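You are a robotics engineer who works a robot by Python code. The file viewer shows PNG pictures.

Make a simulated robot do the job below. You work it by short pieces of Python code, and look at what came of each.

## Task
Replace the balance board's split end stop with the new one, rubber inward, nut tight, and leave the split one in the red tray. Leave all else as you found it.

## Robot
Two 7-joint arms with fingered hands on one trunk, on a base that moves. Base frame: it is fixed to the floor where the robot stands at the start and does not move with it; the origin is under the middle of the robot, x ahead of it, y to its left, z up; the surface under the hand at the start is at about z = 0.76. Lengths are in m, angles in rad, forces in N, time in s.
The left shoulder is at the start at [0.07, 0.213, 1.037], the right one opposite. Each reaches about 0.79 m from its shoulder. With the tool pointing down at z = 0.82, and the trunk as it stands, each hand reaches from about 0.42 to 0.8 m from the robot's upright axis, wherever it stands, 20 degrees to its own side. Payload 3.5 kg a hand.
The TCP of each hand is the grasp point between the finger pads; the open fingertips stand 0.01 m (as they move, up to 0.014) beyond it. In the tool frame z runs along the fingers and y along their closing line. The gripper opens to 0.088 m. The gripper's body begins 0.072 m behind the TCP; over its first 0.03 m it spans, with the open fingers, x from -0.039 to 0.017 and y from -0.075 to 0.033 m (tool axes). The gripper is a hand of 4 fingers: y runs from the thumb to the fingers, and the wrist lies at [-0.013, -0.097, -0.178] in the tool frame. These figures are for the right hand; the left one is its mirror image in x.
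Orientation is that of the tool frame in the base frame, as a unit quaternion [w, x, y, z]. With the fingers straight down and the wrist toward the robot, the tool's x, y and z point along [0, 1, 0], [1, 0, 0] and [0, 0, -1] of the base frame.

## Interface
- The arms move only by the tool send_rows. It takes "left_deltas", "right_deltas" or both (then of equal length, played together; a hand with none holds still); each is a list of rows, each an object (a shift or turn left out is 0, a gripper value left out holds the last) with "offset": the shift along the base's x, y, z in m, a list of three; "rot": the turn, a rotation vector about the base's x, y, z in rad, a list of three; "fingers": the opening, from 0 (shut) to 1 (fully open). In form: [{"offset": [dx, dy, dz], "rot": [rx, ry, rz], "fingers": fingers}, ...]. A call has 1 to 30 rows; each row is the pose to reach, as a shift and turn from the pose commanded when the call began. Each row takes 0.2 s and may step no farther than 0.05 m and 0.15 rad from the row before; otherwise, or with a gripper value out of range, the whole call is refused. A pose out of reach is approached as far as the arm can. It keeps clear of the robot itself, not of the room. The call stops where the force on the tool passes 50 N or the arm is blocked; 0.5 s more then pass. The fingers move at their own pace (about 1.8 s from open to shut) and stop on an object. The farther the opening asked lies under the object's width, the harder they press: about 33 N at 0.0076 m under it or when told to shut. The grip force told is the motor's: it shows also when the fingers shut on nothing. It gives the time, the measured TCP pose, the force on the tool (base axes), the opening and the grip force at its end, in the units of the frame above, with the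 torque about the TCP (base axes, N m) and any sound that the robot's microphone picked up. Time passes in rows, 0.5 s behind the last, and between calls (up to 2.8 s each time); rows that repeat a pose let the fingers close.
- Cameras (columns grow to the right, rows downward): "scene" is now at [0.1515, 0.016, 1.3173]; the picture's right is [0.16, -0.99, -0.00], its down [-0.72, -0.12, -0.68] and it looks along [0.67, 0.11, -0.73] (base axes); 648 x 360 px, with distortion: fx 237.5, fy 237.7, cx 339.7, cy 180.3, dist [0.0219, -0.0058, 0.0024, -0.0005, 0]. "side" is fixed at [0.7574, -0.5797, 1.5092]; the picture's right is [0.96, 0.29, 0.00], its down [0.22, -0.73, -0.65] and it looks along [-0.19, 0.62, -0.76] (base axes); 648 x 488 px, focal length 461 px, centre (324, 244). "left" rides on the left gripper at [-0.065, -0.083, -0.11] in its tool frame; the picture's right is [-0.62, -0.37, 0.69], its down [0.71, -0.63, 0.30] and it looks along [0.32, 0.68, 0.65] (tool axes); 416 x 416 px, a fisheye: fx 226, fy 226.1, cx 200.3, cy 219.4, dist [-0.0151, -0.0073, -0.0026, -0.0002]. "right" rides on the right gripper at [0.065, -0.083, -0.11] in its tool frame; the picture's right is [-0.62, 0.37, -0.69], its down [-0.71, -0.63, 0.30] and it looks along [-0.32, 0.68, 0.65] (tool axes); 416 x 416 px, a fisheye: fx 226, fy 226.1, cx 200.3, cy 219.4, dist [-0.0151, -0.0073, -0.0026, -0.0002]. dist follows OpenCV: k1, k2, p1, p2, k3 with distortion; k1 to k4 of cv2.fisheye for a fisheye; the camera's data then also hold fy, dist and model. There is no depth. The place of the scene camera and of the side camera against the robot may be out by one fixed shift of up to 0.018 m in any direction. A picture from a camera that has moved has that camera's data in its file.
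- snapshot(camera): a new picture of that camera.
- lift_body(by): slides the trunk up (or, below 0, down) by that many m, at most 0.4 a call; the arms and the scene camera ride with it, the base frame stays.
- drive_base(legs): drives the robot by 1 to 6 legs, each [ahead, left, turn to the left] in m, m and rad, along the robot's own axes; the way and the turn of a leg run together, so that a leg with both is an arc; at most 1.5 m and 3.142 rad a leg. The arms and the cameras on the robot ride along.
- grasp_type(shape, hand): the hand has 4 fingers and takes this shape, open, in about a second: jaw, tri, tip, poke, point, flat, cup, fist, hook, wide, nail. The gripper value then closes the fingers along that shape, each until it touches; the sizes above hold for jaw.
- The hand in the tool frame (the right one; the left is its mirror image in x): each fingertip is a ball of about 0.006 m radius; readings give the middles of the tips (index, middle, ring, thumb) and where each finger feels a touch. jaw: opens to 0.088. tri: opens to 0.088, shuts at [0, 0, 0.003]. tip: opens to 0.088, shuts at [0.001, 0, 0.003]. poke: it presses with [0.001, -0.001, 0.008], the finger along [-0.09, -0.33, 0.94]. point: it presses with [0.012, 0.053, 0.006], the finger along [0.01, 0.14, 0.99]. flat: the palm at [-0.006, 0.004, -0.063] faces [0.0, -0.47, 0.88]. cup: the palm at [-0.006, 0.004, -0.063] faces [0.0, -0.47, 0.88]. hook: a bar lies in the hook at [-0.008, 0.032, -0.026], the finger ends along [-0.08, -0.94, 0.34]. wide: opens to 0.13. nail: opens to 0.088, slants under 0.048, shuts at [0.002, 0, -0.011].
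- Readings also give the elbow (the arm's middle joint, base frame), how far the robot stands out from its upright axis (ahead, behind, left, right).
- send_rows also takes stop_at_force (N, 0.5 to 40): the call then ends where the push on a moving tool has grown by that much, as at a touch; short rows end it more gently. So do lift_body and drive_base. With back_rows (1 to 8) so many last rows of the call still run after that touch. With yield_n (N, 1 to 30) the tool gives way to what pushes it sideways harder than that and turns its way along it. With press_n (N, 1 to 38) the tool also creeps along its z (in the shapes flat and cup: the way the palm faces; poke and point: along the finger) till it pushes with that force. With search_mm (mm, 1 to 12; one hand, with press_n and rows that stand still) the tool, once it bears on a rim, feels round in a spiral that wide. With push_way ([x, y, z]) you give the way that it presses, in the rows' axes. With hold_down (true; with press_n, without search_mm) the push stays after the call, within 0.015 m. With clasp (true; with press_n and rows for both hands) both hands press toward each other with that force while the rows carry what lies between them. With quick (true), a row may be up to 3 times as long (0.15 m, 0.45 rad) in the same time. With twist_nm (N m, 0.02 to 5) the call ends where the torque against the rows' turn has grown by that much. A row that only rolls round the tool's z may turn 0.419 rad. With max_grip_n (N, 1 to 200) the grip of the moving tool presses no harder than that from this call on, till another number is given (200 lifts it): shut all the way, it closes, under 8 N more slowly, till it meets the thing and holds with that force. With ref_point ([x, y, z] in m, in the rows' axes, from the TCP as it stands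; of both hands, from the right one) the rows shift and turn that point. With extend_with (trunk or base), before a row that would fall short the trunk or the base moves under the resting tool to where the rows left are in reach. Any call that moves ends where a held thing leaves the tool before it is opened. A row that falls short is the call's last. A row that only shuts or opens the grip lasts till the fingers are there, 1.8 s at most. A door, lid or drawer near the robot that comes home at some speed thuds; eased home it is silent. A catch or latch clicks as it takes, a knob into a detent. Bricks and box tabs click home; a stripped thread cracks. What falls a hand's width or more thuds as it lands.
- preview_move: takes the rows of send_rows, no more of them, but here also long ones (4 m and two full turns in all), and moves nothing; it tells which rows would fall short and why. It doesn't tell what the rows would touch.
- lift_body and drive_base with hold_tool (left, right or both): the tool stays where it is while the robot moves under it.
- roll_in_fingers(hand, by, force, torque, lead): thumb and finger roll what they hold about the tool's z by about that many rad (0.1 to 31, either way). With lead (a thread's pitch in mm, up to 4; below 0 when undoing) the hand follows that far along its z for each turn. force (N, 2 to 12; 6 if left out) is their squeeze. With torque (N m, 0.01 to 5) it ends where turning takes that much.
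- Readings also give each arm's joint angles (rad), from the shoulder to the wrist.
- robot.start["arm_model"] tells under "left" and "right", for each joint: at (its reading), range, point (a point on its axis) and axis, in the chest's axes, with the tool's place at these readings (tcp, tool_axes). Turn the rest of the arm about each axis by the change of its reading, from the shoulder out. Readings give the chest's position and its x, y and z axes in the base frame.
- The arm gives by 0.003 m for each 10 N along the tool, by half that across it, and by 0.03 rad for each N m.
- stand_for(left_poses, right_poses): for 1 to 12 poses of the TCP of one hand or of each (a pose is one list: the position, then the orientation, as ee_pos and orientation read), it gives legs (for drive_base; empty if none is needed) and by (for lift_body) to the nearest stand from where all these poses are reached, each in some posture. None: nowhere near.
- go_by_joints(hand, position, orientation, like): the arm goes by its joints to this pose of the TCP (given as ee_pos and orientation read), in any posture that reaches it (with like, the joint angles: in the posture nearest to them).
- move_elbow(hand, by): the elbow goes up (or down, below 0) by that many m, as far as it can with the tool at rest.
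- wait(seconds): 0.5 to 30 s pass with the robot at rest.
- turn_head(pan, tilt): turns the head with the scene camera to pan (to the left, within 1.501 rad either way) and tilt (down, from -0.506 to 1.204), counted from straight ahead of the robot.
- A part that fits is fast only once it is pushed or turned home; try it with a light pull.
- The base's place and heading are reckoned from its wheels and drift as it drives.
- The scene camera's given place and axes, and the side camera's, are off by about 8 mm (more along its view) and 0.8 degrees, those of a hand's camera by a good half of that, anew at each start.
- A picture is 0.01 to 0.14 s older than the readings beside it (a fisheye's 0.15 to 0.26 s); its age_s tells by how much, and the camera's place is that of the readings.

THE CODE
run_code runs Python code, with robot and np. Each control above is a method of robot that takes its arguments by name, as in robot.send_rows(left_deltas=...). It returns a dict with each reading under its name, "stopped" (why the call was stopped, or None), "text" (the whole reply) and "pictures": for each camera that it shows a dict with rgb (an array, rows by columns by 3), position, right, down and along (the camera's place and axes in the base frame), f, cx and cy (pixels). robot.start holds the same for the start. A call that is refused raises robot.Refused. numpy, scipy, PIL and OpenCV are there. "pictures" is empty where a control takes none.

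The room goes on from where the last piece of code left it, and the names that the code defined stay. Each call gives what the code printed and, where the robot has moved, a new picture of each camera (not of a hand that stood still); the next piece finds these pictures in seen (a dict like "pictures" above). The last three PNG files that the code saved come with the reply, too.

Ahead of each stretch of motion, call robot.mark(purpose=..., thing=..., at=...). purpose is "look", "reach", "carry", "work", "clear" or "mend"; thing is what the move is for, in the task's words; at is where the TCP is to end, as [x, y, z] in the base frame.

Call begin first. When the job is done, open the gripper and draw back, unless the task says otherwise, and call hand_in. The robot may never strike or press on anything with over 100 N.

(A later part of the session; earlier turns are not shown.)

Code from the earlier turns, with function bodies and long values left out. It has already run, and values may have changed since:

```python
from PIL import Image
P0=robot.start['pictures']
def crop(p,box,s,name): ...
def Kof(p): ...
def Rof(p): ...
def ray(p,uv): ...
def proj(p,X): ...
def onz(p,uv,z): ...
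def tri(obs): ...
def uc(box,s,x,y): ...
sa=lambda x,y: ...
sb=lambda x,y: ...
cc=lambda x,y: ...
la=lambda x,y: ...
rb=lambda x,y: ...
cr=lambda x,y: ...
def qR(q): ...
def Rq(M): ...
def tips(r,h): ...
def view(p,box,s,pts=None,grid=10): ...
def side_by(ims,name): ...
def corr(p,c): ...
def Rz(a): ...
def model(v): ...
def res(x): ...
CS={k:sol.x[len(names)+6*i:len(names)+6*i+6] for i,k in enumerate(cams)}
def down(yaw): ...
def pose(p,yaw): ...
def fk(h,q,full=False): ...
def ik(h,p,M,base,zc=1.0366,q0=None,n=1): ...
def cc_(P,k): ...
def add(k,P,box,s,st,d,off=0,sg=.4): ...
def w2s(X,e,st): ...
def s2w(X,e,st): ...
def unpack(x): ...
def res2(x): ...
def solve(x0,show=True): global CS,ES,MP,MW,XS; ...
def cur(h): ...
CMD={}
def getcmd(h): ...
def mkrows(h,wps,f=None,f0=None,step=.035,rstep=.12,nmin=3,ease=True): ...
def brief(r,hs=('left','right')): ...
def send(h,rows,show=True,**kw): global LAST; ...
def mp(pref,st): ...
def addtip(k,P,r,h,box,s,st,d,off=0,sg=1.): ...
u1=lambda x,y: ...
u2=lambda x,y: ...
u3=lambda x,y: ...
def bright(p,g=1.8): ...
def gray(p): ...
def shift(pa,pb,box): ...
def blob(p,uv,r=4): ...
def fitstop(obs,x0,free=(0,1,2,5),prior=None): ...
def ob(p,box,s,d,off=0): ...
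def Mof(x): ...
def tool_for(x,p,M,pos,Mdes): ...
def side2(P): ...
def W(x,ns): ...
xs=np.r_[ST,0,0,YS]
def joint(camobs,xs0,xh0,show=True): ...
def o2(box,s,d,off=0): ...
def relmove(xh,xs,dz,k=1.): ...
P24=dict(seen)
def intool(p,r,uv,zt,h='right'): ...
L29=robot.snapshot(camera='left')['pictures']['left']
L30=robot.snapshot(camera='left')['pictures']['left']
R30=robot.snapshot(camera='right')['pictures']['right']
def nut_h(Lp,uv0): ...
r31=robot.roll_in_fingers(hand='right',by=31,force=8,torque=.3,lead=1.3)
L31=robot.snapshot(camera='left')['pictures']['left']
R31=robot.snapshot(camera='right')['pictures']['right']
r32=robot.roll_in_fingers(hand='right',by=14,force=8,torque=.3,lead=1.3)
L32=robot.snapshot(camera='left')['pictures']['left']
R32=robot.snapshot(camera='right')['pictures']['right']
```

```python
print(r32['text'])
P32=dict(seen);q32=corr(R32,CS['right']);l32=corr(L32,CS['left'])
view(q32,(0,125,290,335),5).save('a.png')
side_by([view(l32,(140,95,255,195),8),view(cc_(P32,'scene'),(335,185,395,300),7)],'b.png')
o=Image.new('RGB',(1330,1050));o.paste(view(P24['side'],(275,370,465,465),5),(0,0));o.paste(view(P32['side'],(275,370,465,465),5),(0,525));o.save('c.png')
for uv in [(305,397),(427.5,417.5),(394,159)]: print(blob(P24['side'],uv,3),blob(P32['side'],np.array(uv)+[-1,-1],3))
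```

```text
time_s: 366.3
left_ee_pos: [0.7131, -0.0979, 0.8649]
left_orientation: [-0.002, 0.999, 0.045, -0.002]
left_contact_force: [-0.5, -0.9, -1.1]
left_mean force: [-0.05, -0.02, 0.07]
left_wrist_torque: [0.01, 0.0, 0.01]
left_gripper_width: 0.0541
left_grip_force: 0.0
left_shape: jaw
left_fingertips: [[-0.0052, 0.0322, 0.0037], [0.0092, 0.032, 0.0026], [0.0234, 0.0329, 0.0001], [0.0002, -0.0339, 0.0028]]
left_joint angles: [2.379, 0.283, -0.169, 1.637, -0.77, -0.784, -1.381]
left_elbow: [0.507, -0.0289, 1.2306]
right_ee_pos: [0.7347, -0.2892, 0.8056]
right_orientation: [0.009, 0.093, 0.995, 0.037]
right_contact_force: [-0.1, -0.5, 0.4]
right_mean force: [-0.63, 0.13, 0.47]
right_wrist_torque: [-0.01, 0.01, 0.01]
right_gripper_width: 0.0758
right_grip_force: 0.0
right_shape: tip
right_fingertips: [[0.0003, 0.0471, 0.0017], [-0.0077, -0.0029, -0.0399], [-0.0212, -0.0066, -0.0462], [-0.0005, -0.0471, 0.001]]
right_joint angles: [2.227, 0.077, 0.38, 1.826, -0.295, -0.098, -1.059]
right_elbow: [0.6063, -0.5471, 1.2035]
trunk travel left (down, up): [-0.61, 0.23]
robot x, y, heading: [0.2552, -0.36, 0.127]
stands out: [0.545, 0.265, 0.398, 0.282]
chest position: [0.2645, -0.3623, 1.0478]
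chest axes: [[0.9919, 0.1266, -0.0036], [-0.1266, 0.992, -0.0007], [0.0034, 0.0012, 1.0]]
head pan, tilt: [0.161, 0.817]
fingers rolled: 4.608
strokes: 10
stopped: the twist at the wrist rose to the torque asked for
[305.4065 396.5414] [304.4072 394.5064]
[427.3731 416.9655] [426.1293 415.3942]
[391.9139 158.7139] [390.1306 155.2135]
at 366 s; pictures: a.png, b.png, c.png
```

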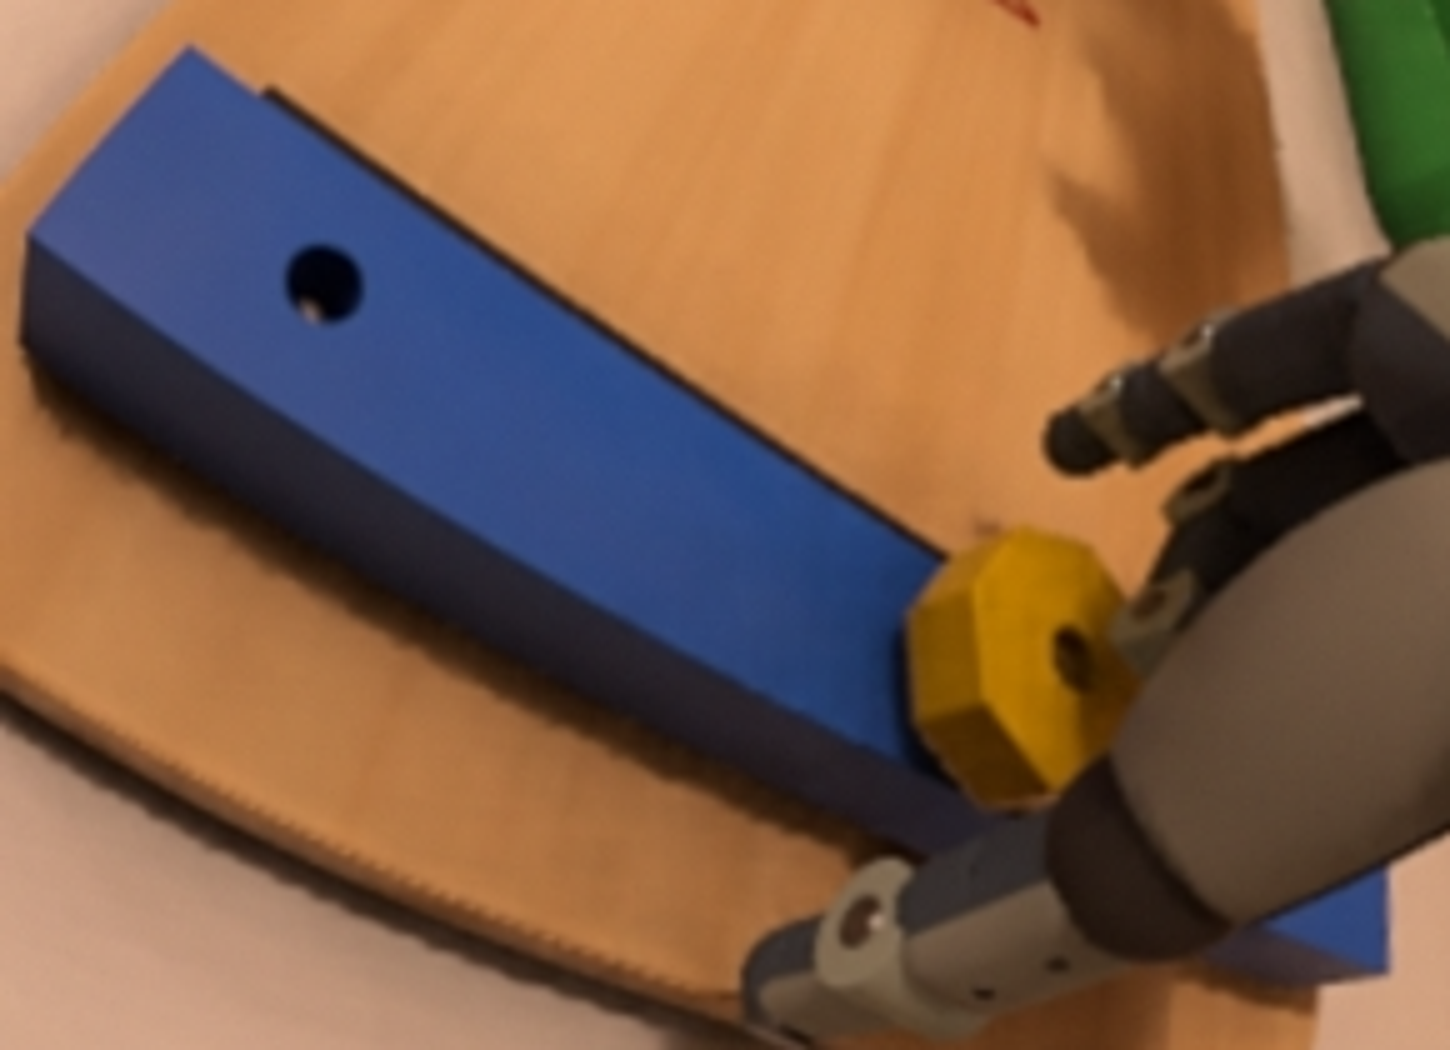

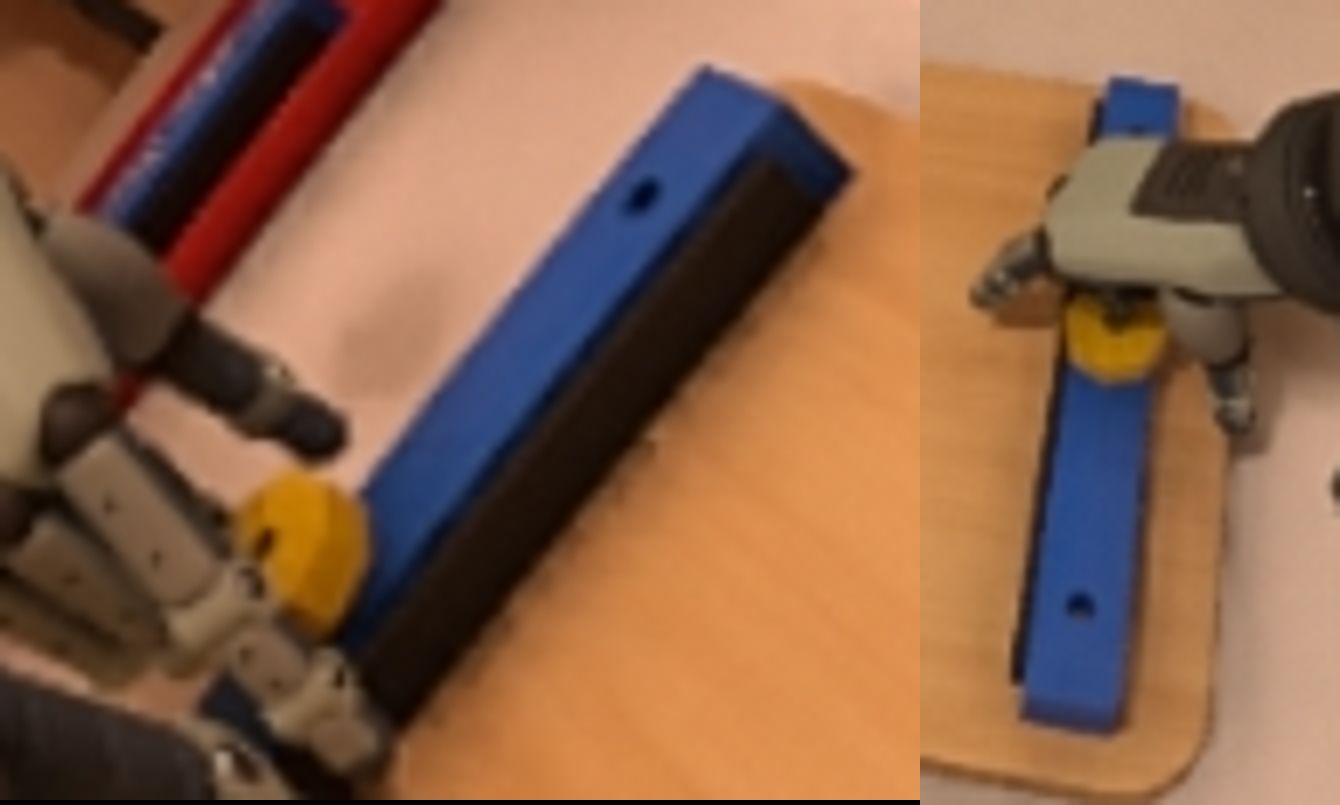

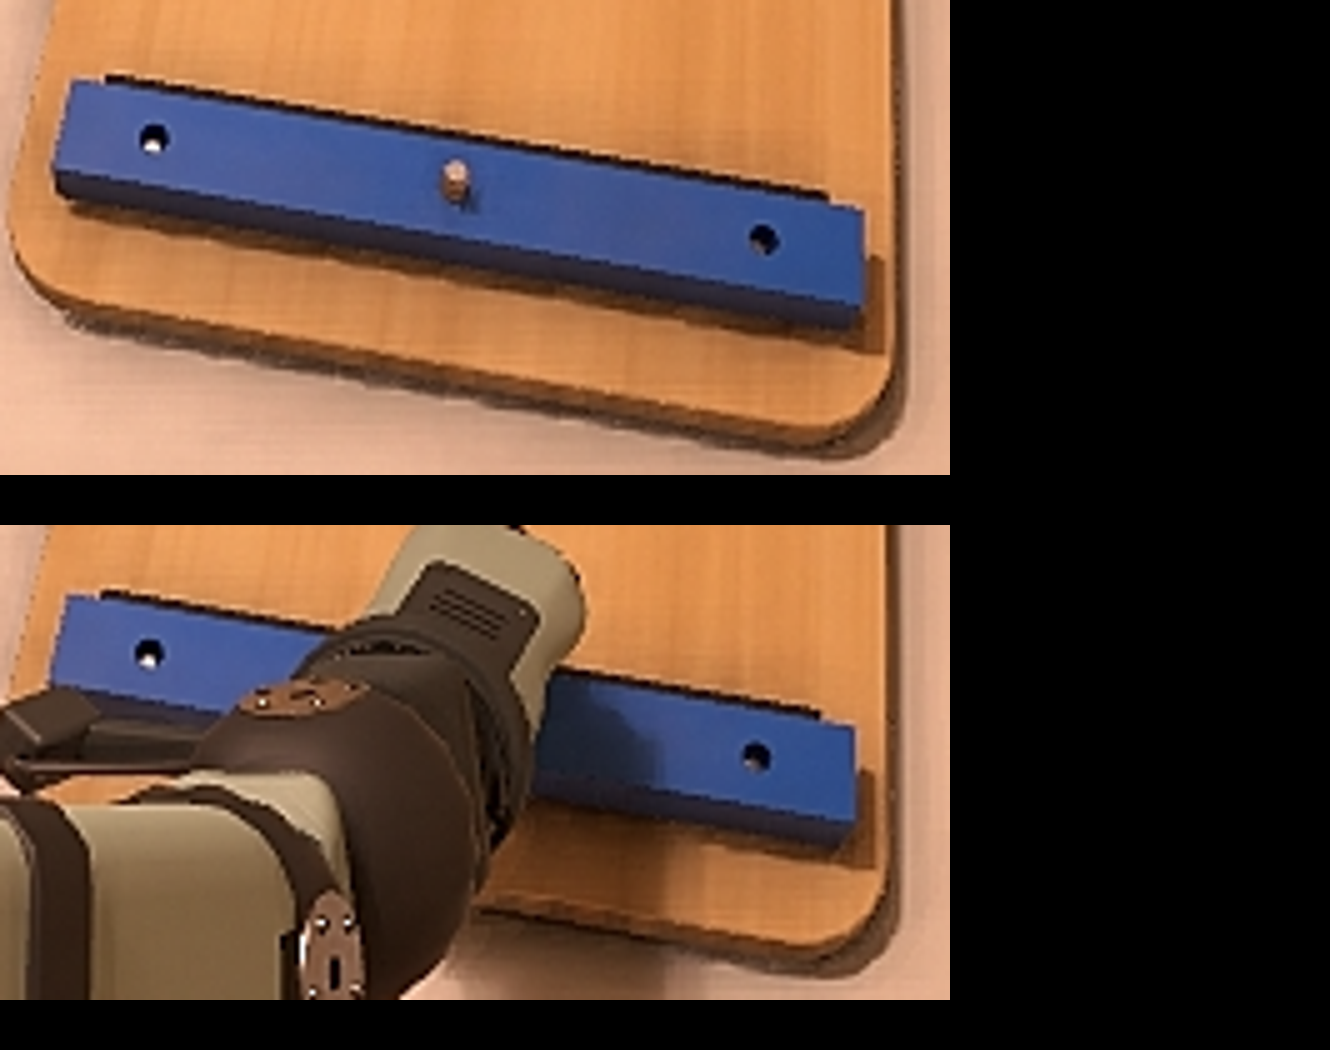

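```python
view(q32,(175,220,240,295),14).save('a.png')
cN=onz(q32,uc((0,125),5,1071,660),.8175);d=onz(q32,uc((0,125),5,981,617),.8175)-cN
oN=o2((150,220),9,dict(hc=(581,330),v0=(419,405),v7=(403,180),v6=(487,92),v5=(610,130),v1=(546,570),w0=(293,438),w7=(281,255),w1=(415,598)))
co=[(q32,.003,o2((0,125),5,dict(hn=(324,284),nlt=(190,44),nrt=(27,235),nrb=(22,345),frt=(1390,973))),oN),
(l32,.003,o2((140,95),8,dict(hn=(642,196),nrt=(705,65),nlt=(780,97),nlb=(858,174))),o2((145,140),14,dict(hc=(390,322)))),
(side2(P32),.002,[('hn',np.array([304.41,394.7])),('hf',np.array([426.13,415.6]))],[])]
xs32,xn32=joint(co,xs,np.r_[cN,0,0,np.arctan2(d[1],d[0])])
print('flats',[round((xn32[5]+np.pi/8)%(np.pi/4)+k*np.pi/4,3) for k in range(4)])
print(intool(q32,r32,oN[0][1],-.011))
p,M=cur('right');print(p,M,np.arctan2(M[1,1],M[0,1]))
```

```text
pins [ 0.7379 -0.2899  0.8008  0.      0.      0.1235] held [ 0.7369 -0.2905  0.818   0.031  -0.0071 -2.3414] 
 diff [-0.001  -0.0006  0.0171 -2.4649] sd [0.0006 0.0006 0.0006 0.019 ] tilt sd [0.0225 0.0231] cost 8.755278926686584
flats [np.float64(0.408), np.float64(1.193), np.float64(1.978), np.float64(2.764)]
[-0.0038  0.0023 -0.011 ]
[ 0.7347 -0.2892  0.8056] [[-0.9825  0.1844  0.0248]
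 [ 0.1857  0.98    0.0719]
 [-0.011   0.0753 -0.9971]] 1.3848200899247405
at 366 s; pictures: a.png
```

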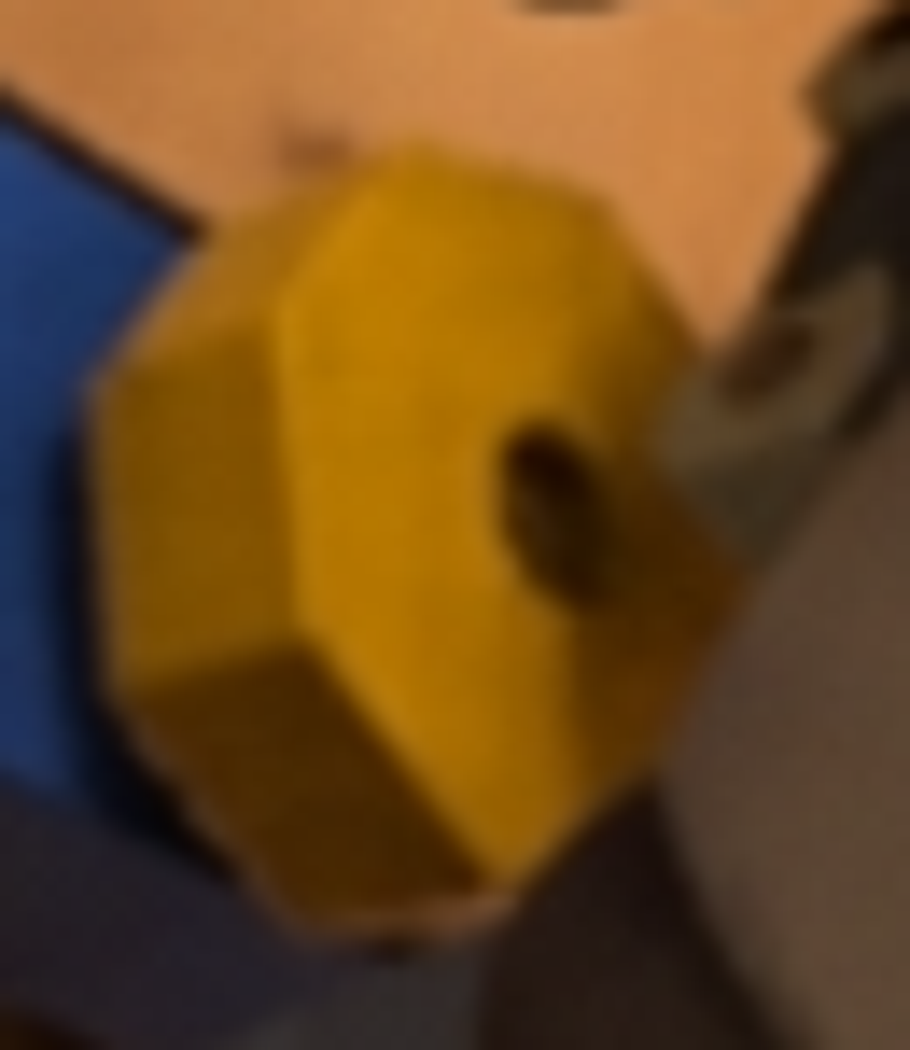

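```python
CMD.clear()
NT=np.array([.7398,-.2882,.8155]);YF=1.978
robot.mark(purpose='mend',thing='nut',at=list(NT))
rows=mkrows('right',[(NT,down(YF))],f=.58,f0=.86,rstep=.1)
r33=send('right',rows);CMD.clear()
R33=robot.snapshot(camera='right')['pictures']['right'];q33=corr(R33,CS['right'])
uv=blob(R33,(198,256),8);print(uv,intool(q33,r33,uv,-.002))
view(bright(q33,1.3),(150,205,240,315),8,tips(r33,'right')).save('a.png')
```

```text
t 368.2 stopped: None
   right_ee_pos: [0.7396, -0.2878, 0.8154]
   right_orientation: [0.001, -0.2, 0.98, 0.001]
   right_contact_force: [-0.4, 0.6, 0.4]
   right_wrist_torque: [0.0, -0.02, -0.02]
   right_gripper_width: 0.048
   right_grip_force: 0.1
   right_shape: tip
   right_fingertips: [[-0.0007, 0.0289, 0.003], [-0.0077, -0.0029, -0.0399], [-0.0212, -0.0066, -0.0462], [-0.0001, -0.0317, 0.0033]]
   right_joint angles: [2.131, -0.002, 0.34, 1.471, -0.471, -0.682, -1.353]
   right_elbow: [0.6196, -0.5222, 1.1816]
   right joints allow a turn about the tool's z of: [1.745, -1.92]
[195.9633 254.4341] [ 0.0056 -0.0013 -0.002 ]
at 368 s; pictures: scene, right, side, a.png
```

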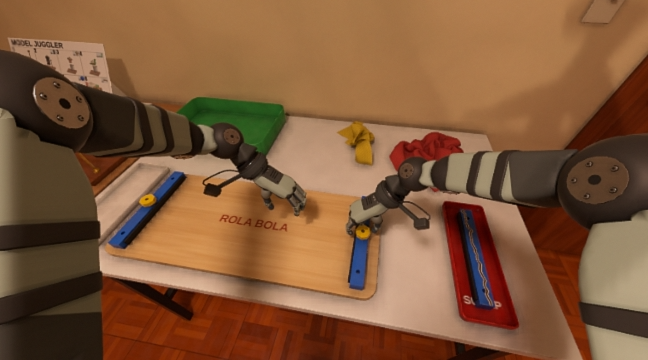

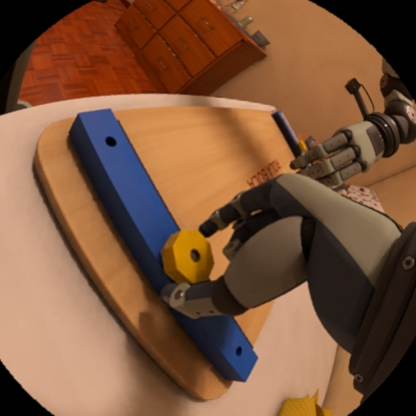

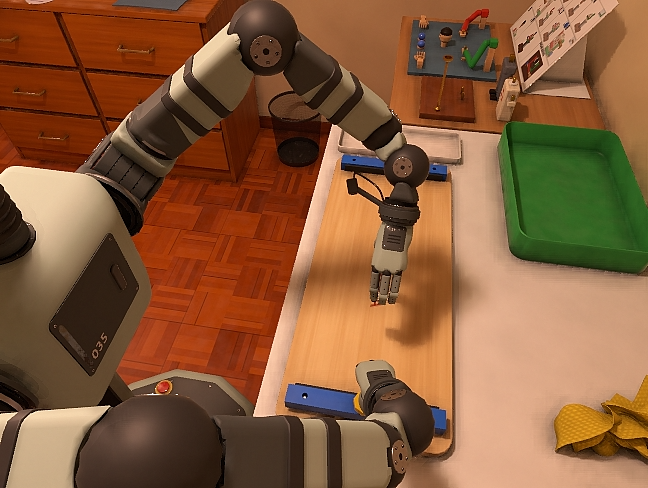

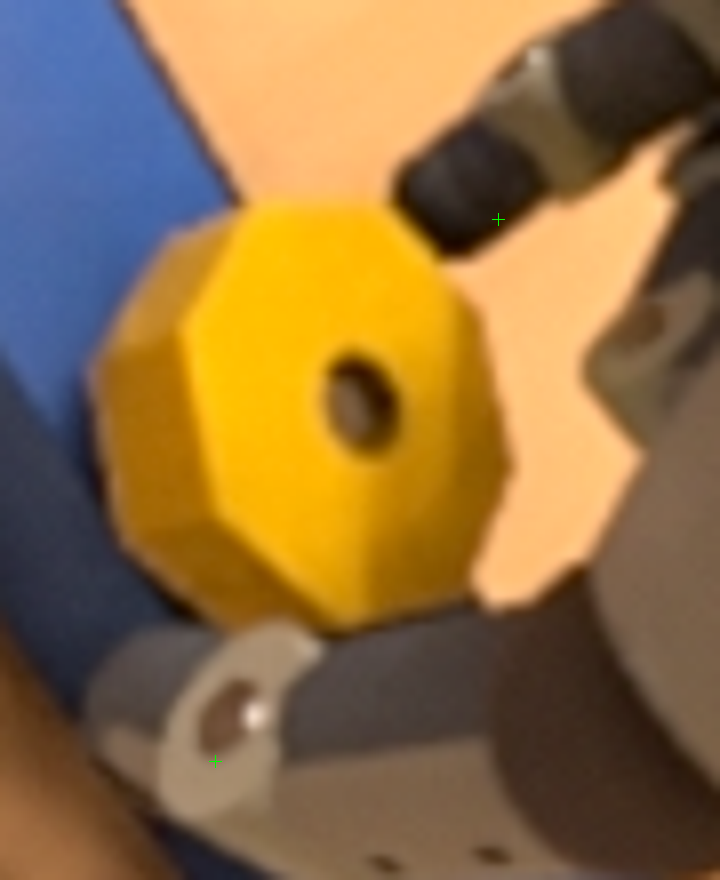

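```python
CMD.clear();p,M=cur('right')
robot.mark(purpose='work',thing='nut',at=list(p))
sh=.0013*M[:,0]
r34=send('right',[{'offset':list(sh),'fingers':.58},{'offset':list(sh),'fingers':0.}],max_grip_n=30);CMD.clear()
R34=robot.snapshot(camera='right')['pictures']['right']
if r34['stopped'] is None and np.linalg.norm(r34['right_contact_force'])<6:
    rows=[{'rot':[0,0,-.04*(i+1)]} for i in range(30)]
    r35=send('right',rows,twist_nm=.4);CMD.clear()
    p,M=cur('right');print('yaw',np.arctan2(M[1,1],M[0,1]))
    R35=robot.snapshot(camera='right')['pictures']['right']
    side_by([view(bright(R34,1.3),(150,205,240,315),8),view(bright(R35,1.3),(150,205,240,315),8)],'a.png')
```

```text
t 369.9 stopped: None
   right_ee_pos: [0.7378, -0.2891, 0.8161]
   right_orientation: [-0.001, -0.201, 0.98, 0.002]
   right_contact_force: [-0.9, 0.0, 0.2]
   right_wrist_torque: [0.0, 0.0, 0.03]
   right_gripper_width: 0.0266
   right_grip_force: 30.7
   right_shape: tip
   right_fingertips: [[-0.0001, 0.0165, 0.0034], [-0.0068, -0.004, -0.0419], [-0.0214, -0.0062, -0.0477], [0.0007, -0.0221, 0.0022]]
   right_touch: [[0.0001, 0.0153, 0.0026], -, -, [0.0005, -0.0195, 0.0021]]
   right_joint angles: [2.135, -0.002, 0.34, 1.475, -0.471, -0.682, -1.353]
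   right_elbow: [0.6187, -0.5209, 1.1806]
   right joints allow a turn about the tool's z of: [1.745, -1.92]
t 373.1 stopped: stopped in row 10 (right hand): the torque grew by the amount asked; the commanded pose is now the measured one
   right_ee_pos: [0.7374, -0.2895, 0.8158]
   right_orientation: [0.001, -0.027, 1.0, 0.0]
   right_contact_force: [0.0, 0.8, 2.0]
   right_wrist_torque: [0.03, 0.05, 0.48]
   right_gripper_width: 0.0217
   right_grip_force: 29.8
   right_shape: tip
   right_fingertips: [[0.0019, 0.017, 0.003], [-0.0074, -0.003, -0.0487], [-0.0205, -0.0034, -0.055], [-0.0048, -0.021, 0.0016]]
   right_touch: [[0.0009, 0.0156, 0.0031], -, -, [-0.0025, -0.0181, 0.0014]]
   right_joint angles: [2.22, 0.023, 0.354, 1.669, -0.354, -0.384, -1.157]
   right_elbow: [0.6085, -0.531, 1.2033]
   right joints allow a turn about the tool's z of: [1.396, -2.269]
   stopped in row 10 (right hand): the torque grew by the amount asked; the commanded pose is now the measured one
yaw 1.6247831566101723
at 373 s; pictures: scene, right, side, a.png
```

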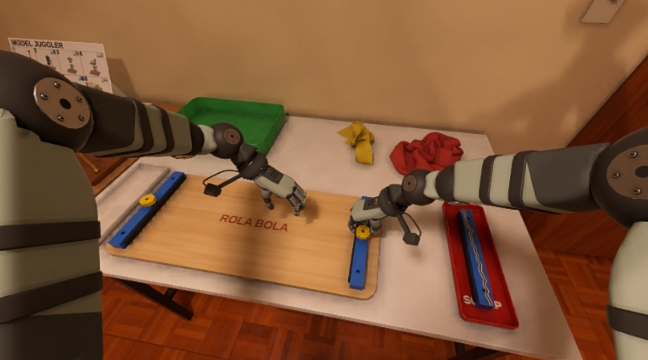

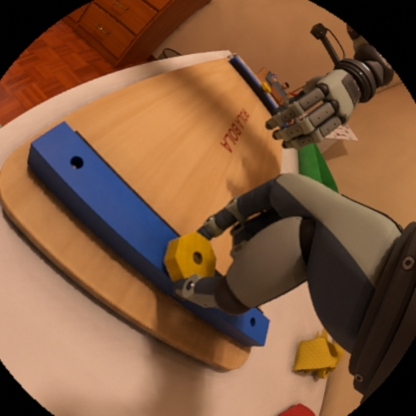

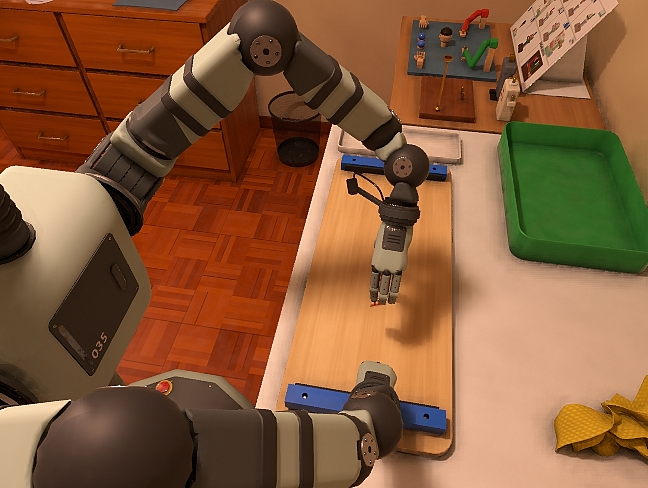

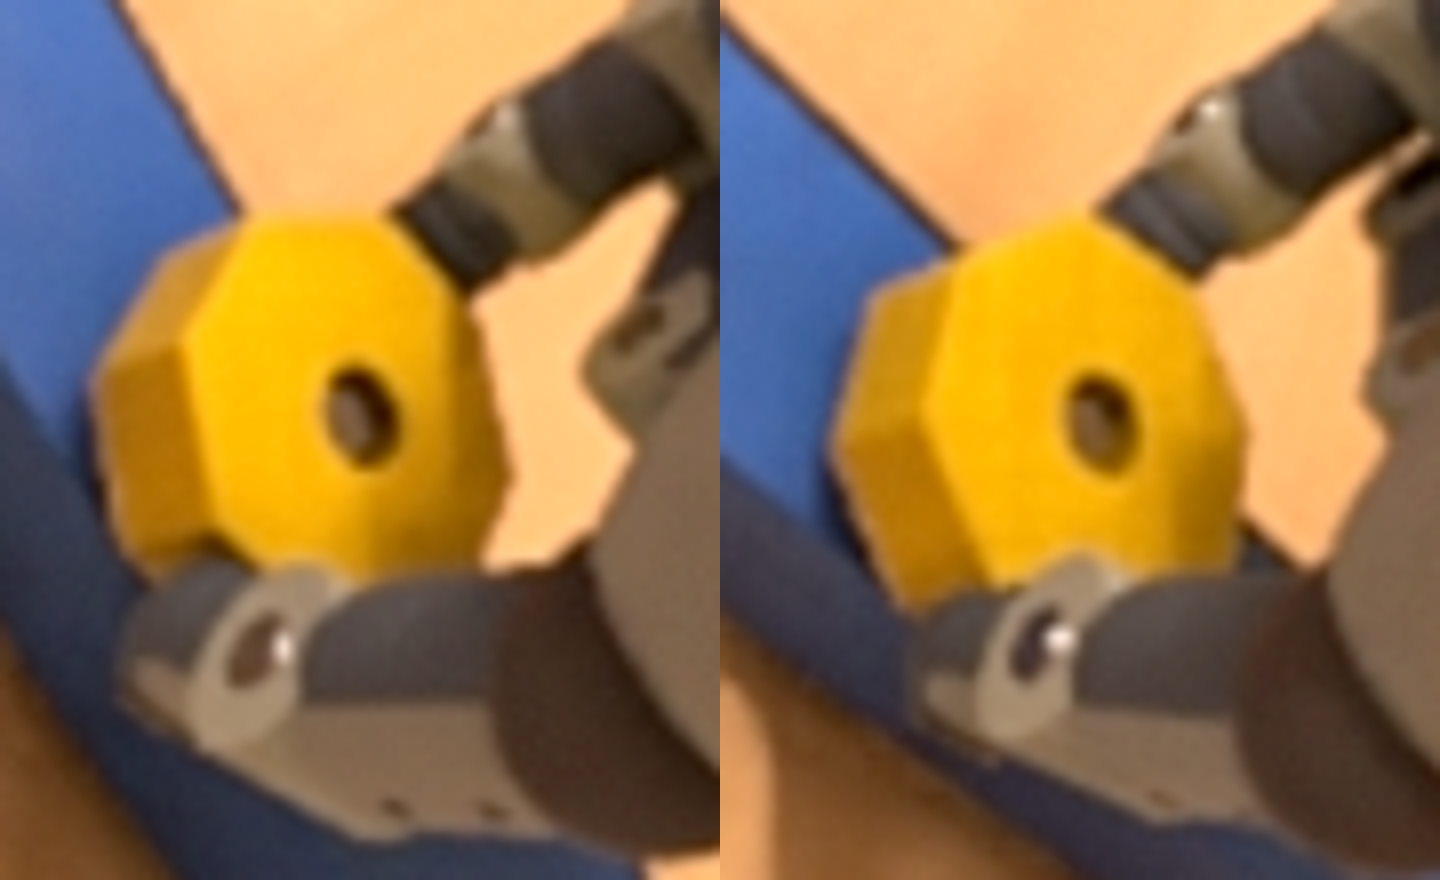

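```python
def nutyaw(Rp,c,vs):
    q=corr(Rp,CS['right']);u_=lambda x:uc((150,205),8,*x);cN=onz(q,u_(c),.818)
    an=[np.arctan2(*(onz(q,u_(x),.818)-cN)[[1,0]]) for x in vs]
    return np.angle(np.mean(np.exp(8j*np.array(an))))/8,np.round(np.array(an)%(np.pi/4),2)
print(nutyaw(R34,(362,416),[(184,343),(216,528),(247,213),(385,212),(513,478)]))
print(nutyaw(R35,(381,422),[(203,412),(238,253),(365,207),(482,286),(529,427)]))
print(r35['text'])
```

```text
(np.float64(0.04537544737994345), array([0.05, 0.04, 0.09, 0.01, 0.04]))
(np.float64(-0.052533662592651485), array([0.75, 0.77, 0.69, 0.69, 0.76]))
time_s: 373.1
left_ee_pos: [0.7132, -0.0976, 0.8647]
left_orientation: [-0.001, 0.999, 0.045, -0.002]
left_contact_force: [0.1, 0.2, -0.7]
left_wrist_torque: [-0.01, -0.03, 0.01]
left_gripper_width: 0.0541
left_grip_force: 0.1
left_shape: jaw
left_fingertips: [[-0.0052, 0.0322, 0.0037], [0.0092, 0.032, 0.0026], [0.0234, 0.0329, 0.0001], [0.0002, -0.0339, 0.0028]]
left_joint angles: [2.377, 0.283, -0.169, 1.635, -0.77, -0.784, -1.381]
left_elbow: [0.5056, -0.0289, 1.2286]
right_ee_pos: [0.7374, -0.2895, 0.8158]
right_orientation: [0.001, -0.027, 1.0, 0.0]
right_contact_force: [0.0, 0.8, 2.0]
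right_wrist_torque: [0.03, 0.05, 0.48]
right_gripper_width: 0.0217
right_grip_force: 29.8
right_shape: tip
right_fingertips: [[0.0019, 0.017, 0.003], [-0.0074, -0.003, -0.0487], [-0.0205, -0.0034, -0.055], [-0.0048, -0.021, 0.0016]]
right_touch: [[0.0009, 0.0156, 0.0031], -, -, [-0.0025, -0.0181, 0.0014]]
right_joint angles: [2.22, 0.023, 0.354, 1.669, -0.354, -0.384, -1.157]
right_elbow: [0.6085, -0.531, 1.2033]
right joints allow a turn about the tool's z of: [1.396, -2.269]
trunk travel left (down, up): [-0.61, 0.23]
robot x, y, heading: [0.2553, -0.36, 0.127]
stands out: [0.545, 0.265, 0.398, 0.271]
chest position: [0.2645, -0.3621, 1.0478]
chest axes: [[0.9919, 0.1267, -0.0035], [-0.1267, 0.9919, -0.0009], [0.0034, 0.0014, 1.0]]
head pan, tilt: [0.161, 0.817]
stopped in row 10 (right hand): the torque grew by the amount asked; the commanded pose is now the measured one
at 373 s; pictures: none, as the robot has not moved
```

```python
robot.mark(purpose='work',thing='nut',at=[.7374,-.2895,.8158])
rows=[{'rot':[0,0,-.025*(i+1)]} for i in range(9)]
r36=send('right',rows,twist_nm=.14,max_grip_n=200);CMD.clear()
p,M=cur('right');print('yaw',np.arctan2(M[1,1],M[0,1]));print([l for l in r36['text'].split('\n') if 'sound' in l or 'heard' in l])
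R36=robot.snapshot(camera='right')['pictures']['right']
side_by([view(bright(R35,1.3),(150,205,240,315),8),view(bright(R36,1.3),(150,205,240,315),8)],'a.png')
```

```text
t 376.0 stopped: stopped in row 7 (right hand): the torque grew by the amount asked; the commanded pose is now the measured one
   right_ee_pos: [0.7375, -0.2896, 0.816]
   right_orientation: [-0.001, 0.028, 1.0, -0.002]
   right_contact_force: [0.9, 1.3, -1.0]
   right_wrist_torque: [0.01, 0.01, 0.52]
   right_gripper_width: 0.0214
   right_grip_force: 32.5
   right_shape: tip
   right_fingertips: [[0.0003, 0.0172, 0.0032], [-0.0074, -0.003, -0.0487], [-0.0205, -0.0034, -0.055], [-0.0027, -0.0218, 0.0019]]
   right_touch: [[0.0003, 0.0146, 0.0037], -, -, [-0.0021, -0.0193, 0.0019]]
   right_joint angles: [2.244, 0.024, 0.365, 1.721, -0.311, -0.298, -1.077]
   right_elbow: [0.6011, -0.529, 1.2094]
   right joints allow a turn about the tool's z of: [1.222, -2.443]
   stopped in row 7 (right hand): the torque grew by the amount asked; the commanded pose is now the measured one
yaw 1.5148147774609597
[]
at 376 s; pictures: scene, right, side, a.png
```

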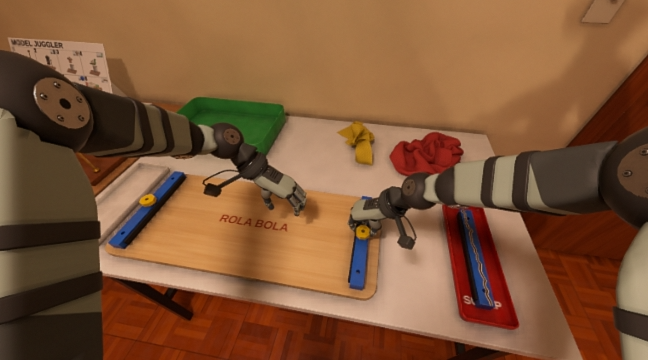

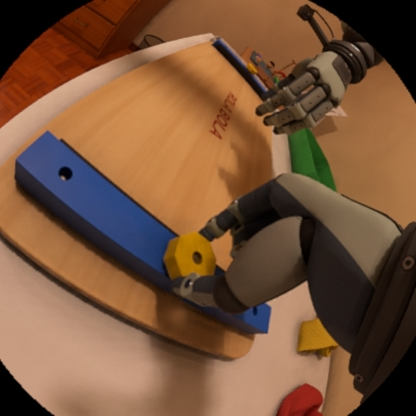

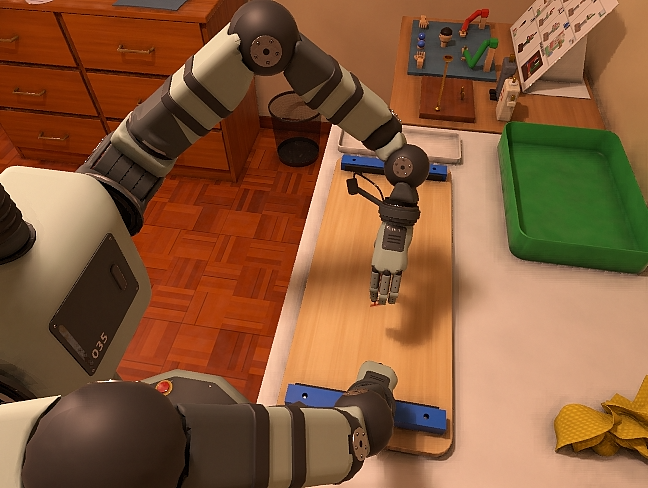

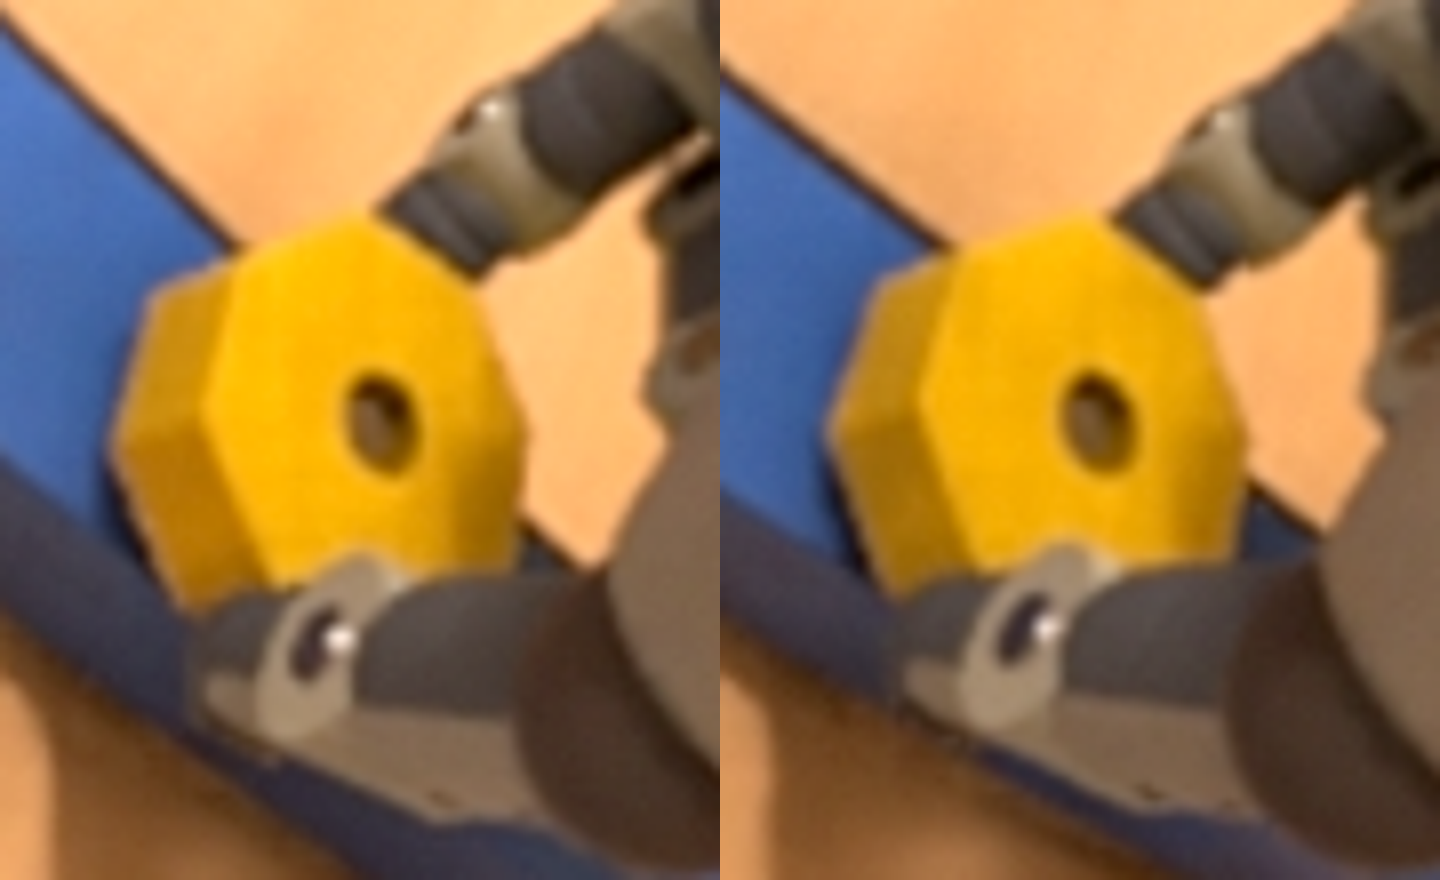

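```python
CMD.clear();p,M=cur('right');pl,Ml=cur('left')
tr=np.array([.66,-.46,.93]);tl=np.array([.64,-.06,.93])
robot.mark(purpose='clear',thing='nut',at=list(tr))
rr=[{'fingers':.62}]+mkrows('right',[(p+[0,0,.035],M),(p+[-.025,-.06,.085],M),(tr,M)],f=1.,f0=.62,step=.03)
n=len(rr)-1
ll=[{'fingers':.6}]+[{'offset':list((tl-pl)*(3*t*t-2*t**3)),'fingers':float(.6+.4*t)} for t in np.arange(1,n+1)/n]
r37=robot.send_rows(left_deltas=ll,right_deltas=rr);LAST=r37;brief(r37)
```

```text
t 379.5 stopped: None
   left_ee_pos: [0.6406, -0.0629, 0.9302]
   left_orientation: [-0.003, 0.999, 0.044, -0.002]
   left_contact_force: [0.2, -0.2, 1.2]
   left_wrist_torque: [0.02, 0.02, 0.0]
   left_gripper_width: 0.0865
   left_grip_force: 0.1
   left_shape: jaw
   left_fingertips: [[-0.0048, 0.0472, 0.0031], [0.0084, 0.05, 0.0029], [0.0228, 0.0507, 0.0002], [-0.0004, -0.0503, 0.001]]
   left_joint angles: [2.691, 0.304, -0.386, 1.869, -0.817, -0.909, -1.456]
   left_elbow: [0.4317, -0.0258, 1.2856]
   right_ee_pos: [0.6597, -0.4593, 0.9304]
   right_orientation: [0.001, 0.037, 0.999, -0.001]
   right_contact_force: [0.8, -0.1, 0.3]
   right_wrist_torque: [0.0, -0.01, 0.03]
   right_gripper_width: 0.0815
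   right_grip_force: 0.1
   right_shape: tip
   right_fingertips: [[0.0001, 0.0475, 0.0019], [-0.0072, -0.0031, -0.0392], [-0.0208, -0.0059, -0.0465], [0.0005, -0.0499, 0.0015]]
   right_joint angles: [2.878, 0.382, 0.005, 2.222, -0.318, -0.548, -1.302]
   right_elbow: [0.4668, -0.6611, 1.3015]
   left joints allow a turn about the tool's z of: [1.745, -1.745]
   right joints allow a turn about the tool's z of: [0.698, -2.094]
at 380 s; pictures: scene, right, left, side
```

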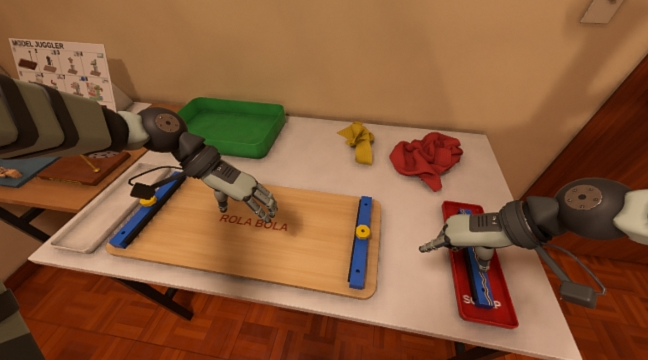

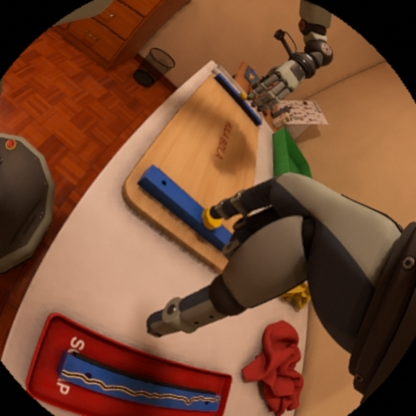

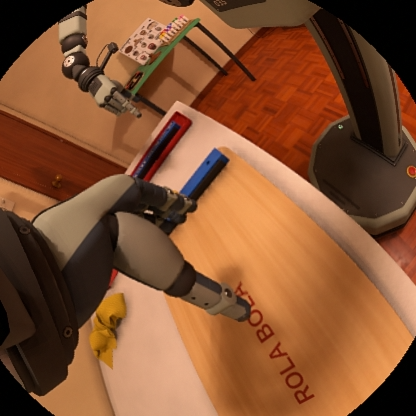

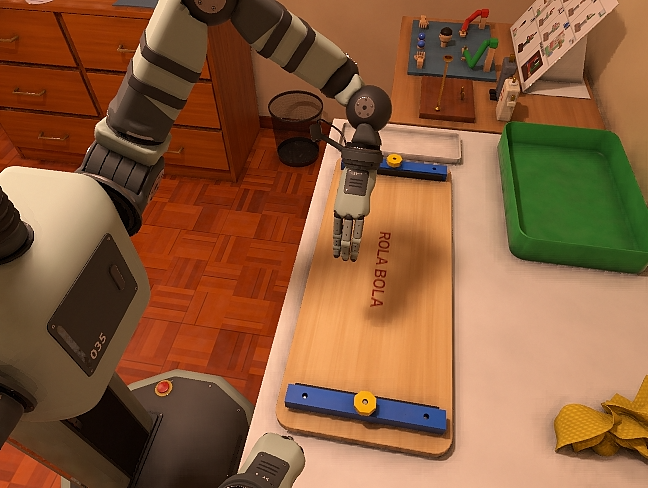

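```python
PF=dict(seen)
o=Image.new('RGB',(1330,1050));o.paste(view(P0['side'],(275,370,465,445),7),(0,0));o.paste(view(PF['side'],(275,370,465,445),7),(0,525));o.save('a.png')
side_by([view(P0['side'],(320,0,648,280),2),view(PF['side'],(320,0,648,280),2)],'b.png')
view(PF['right'],(15,300,250,416),5).save('c.png')
```

```text
at 380 s; pictures: a.png, b.png, c.png
```

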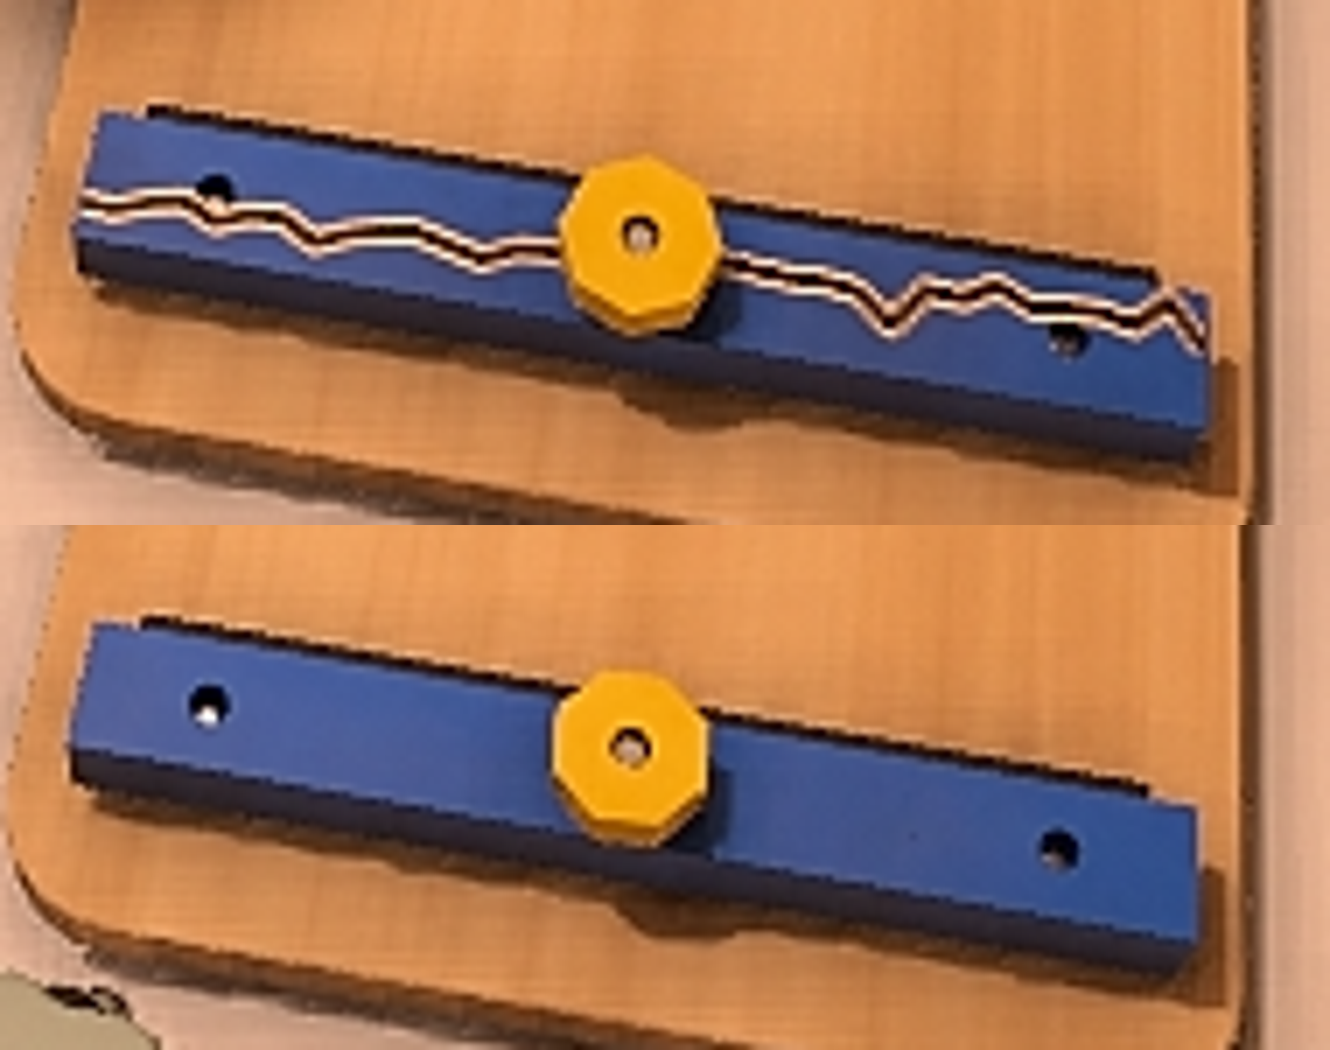

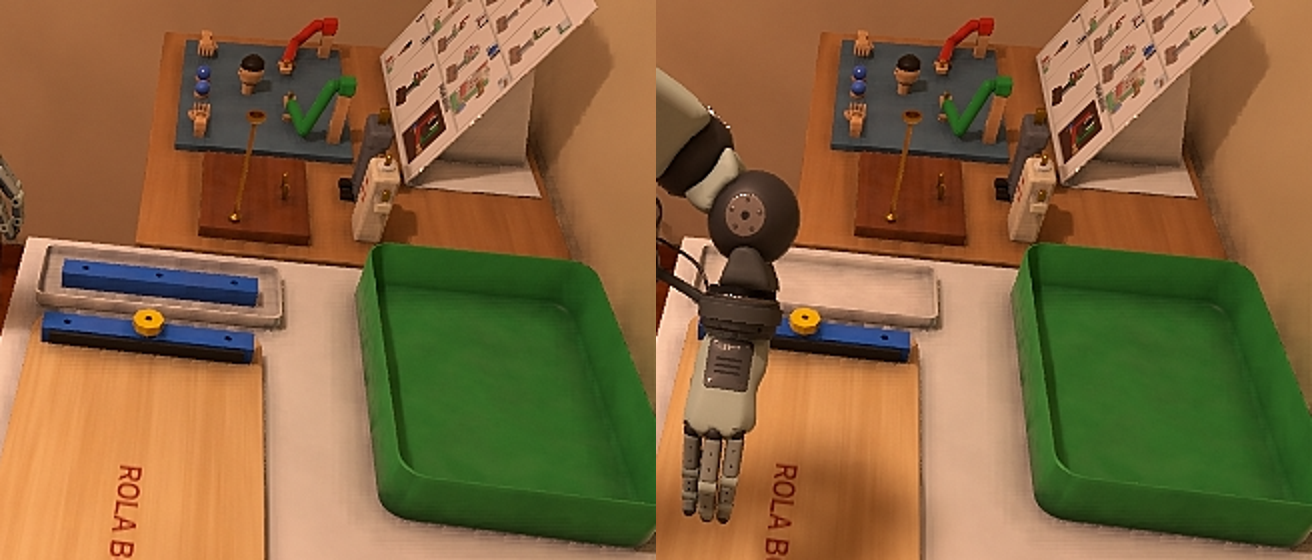

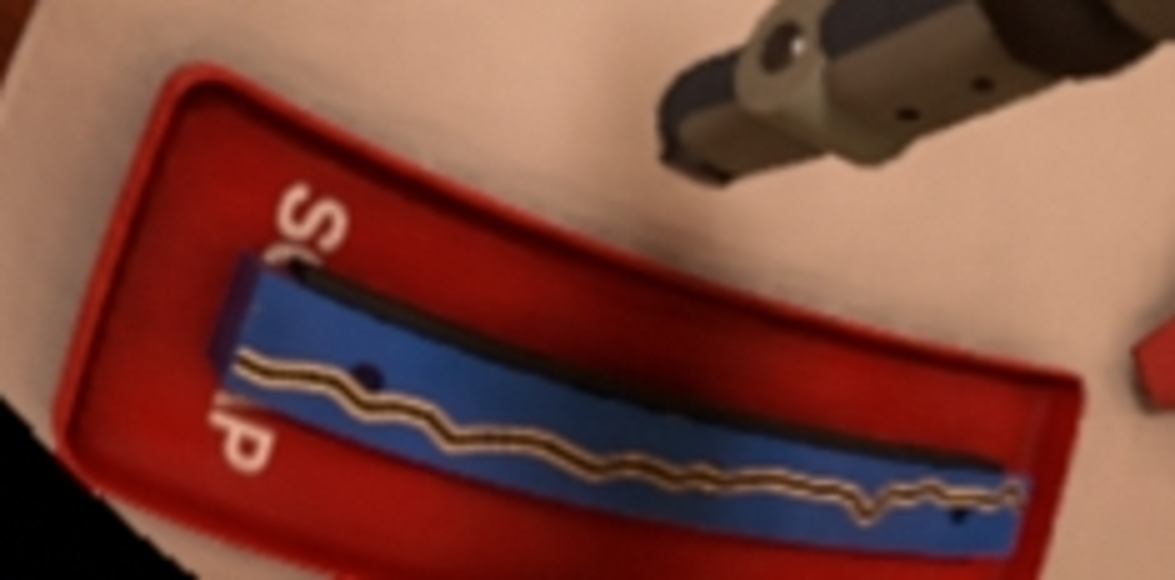

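Request:
hand_in()

```text
Handed in.
```

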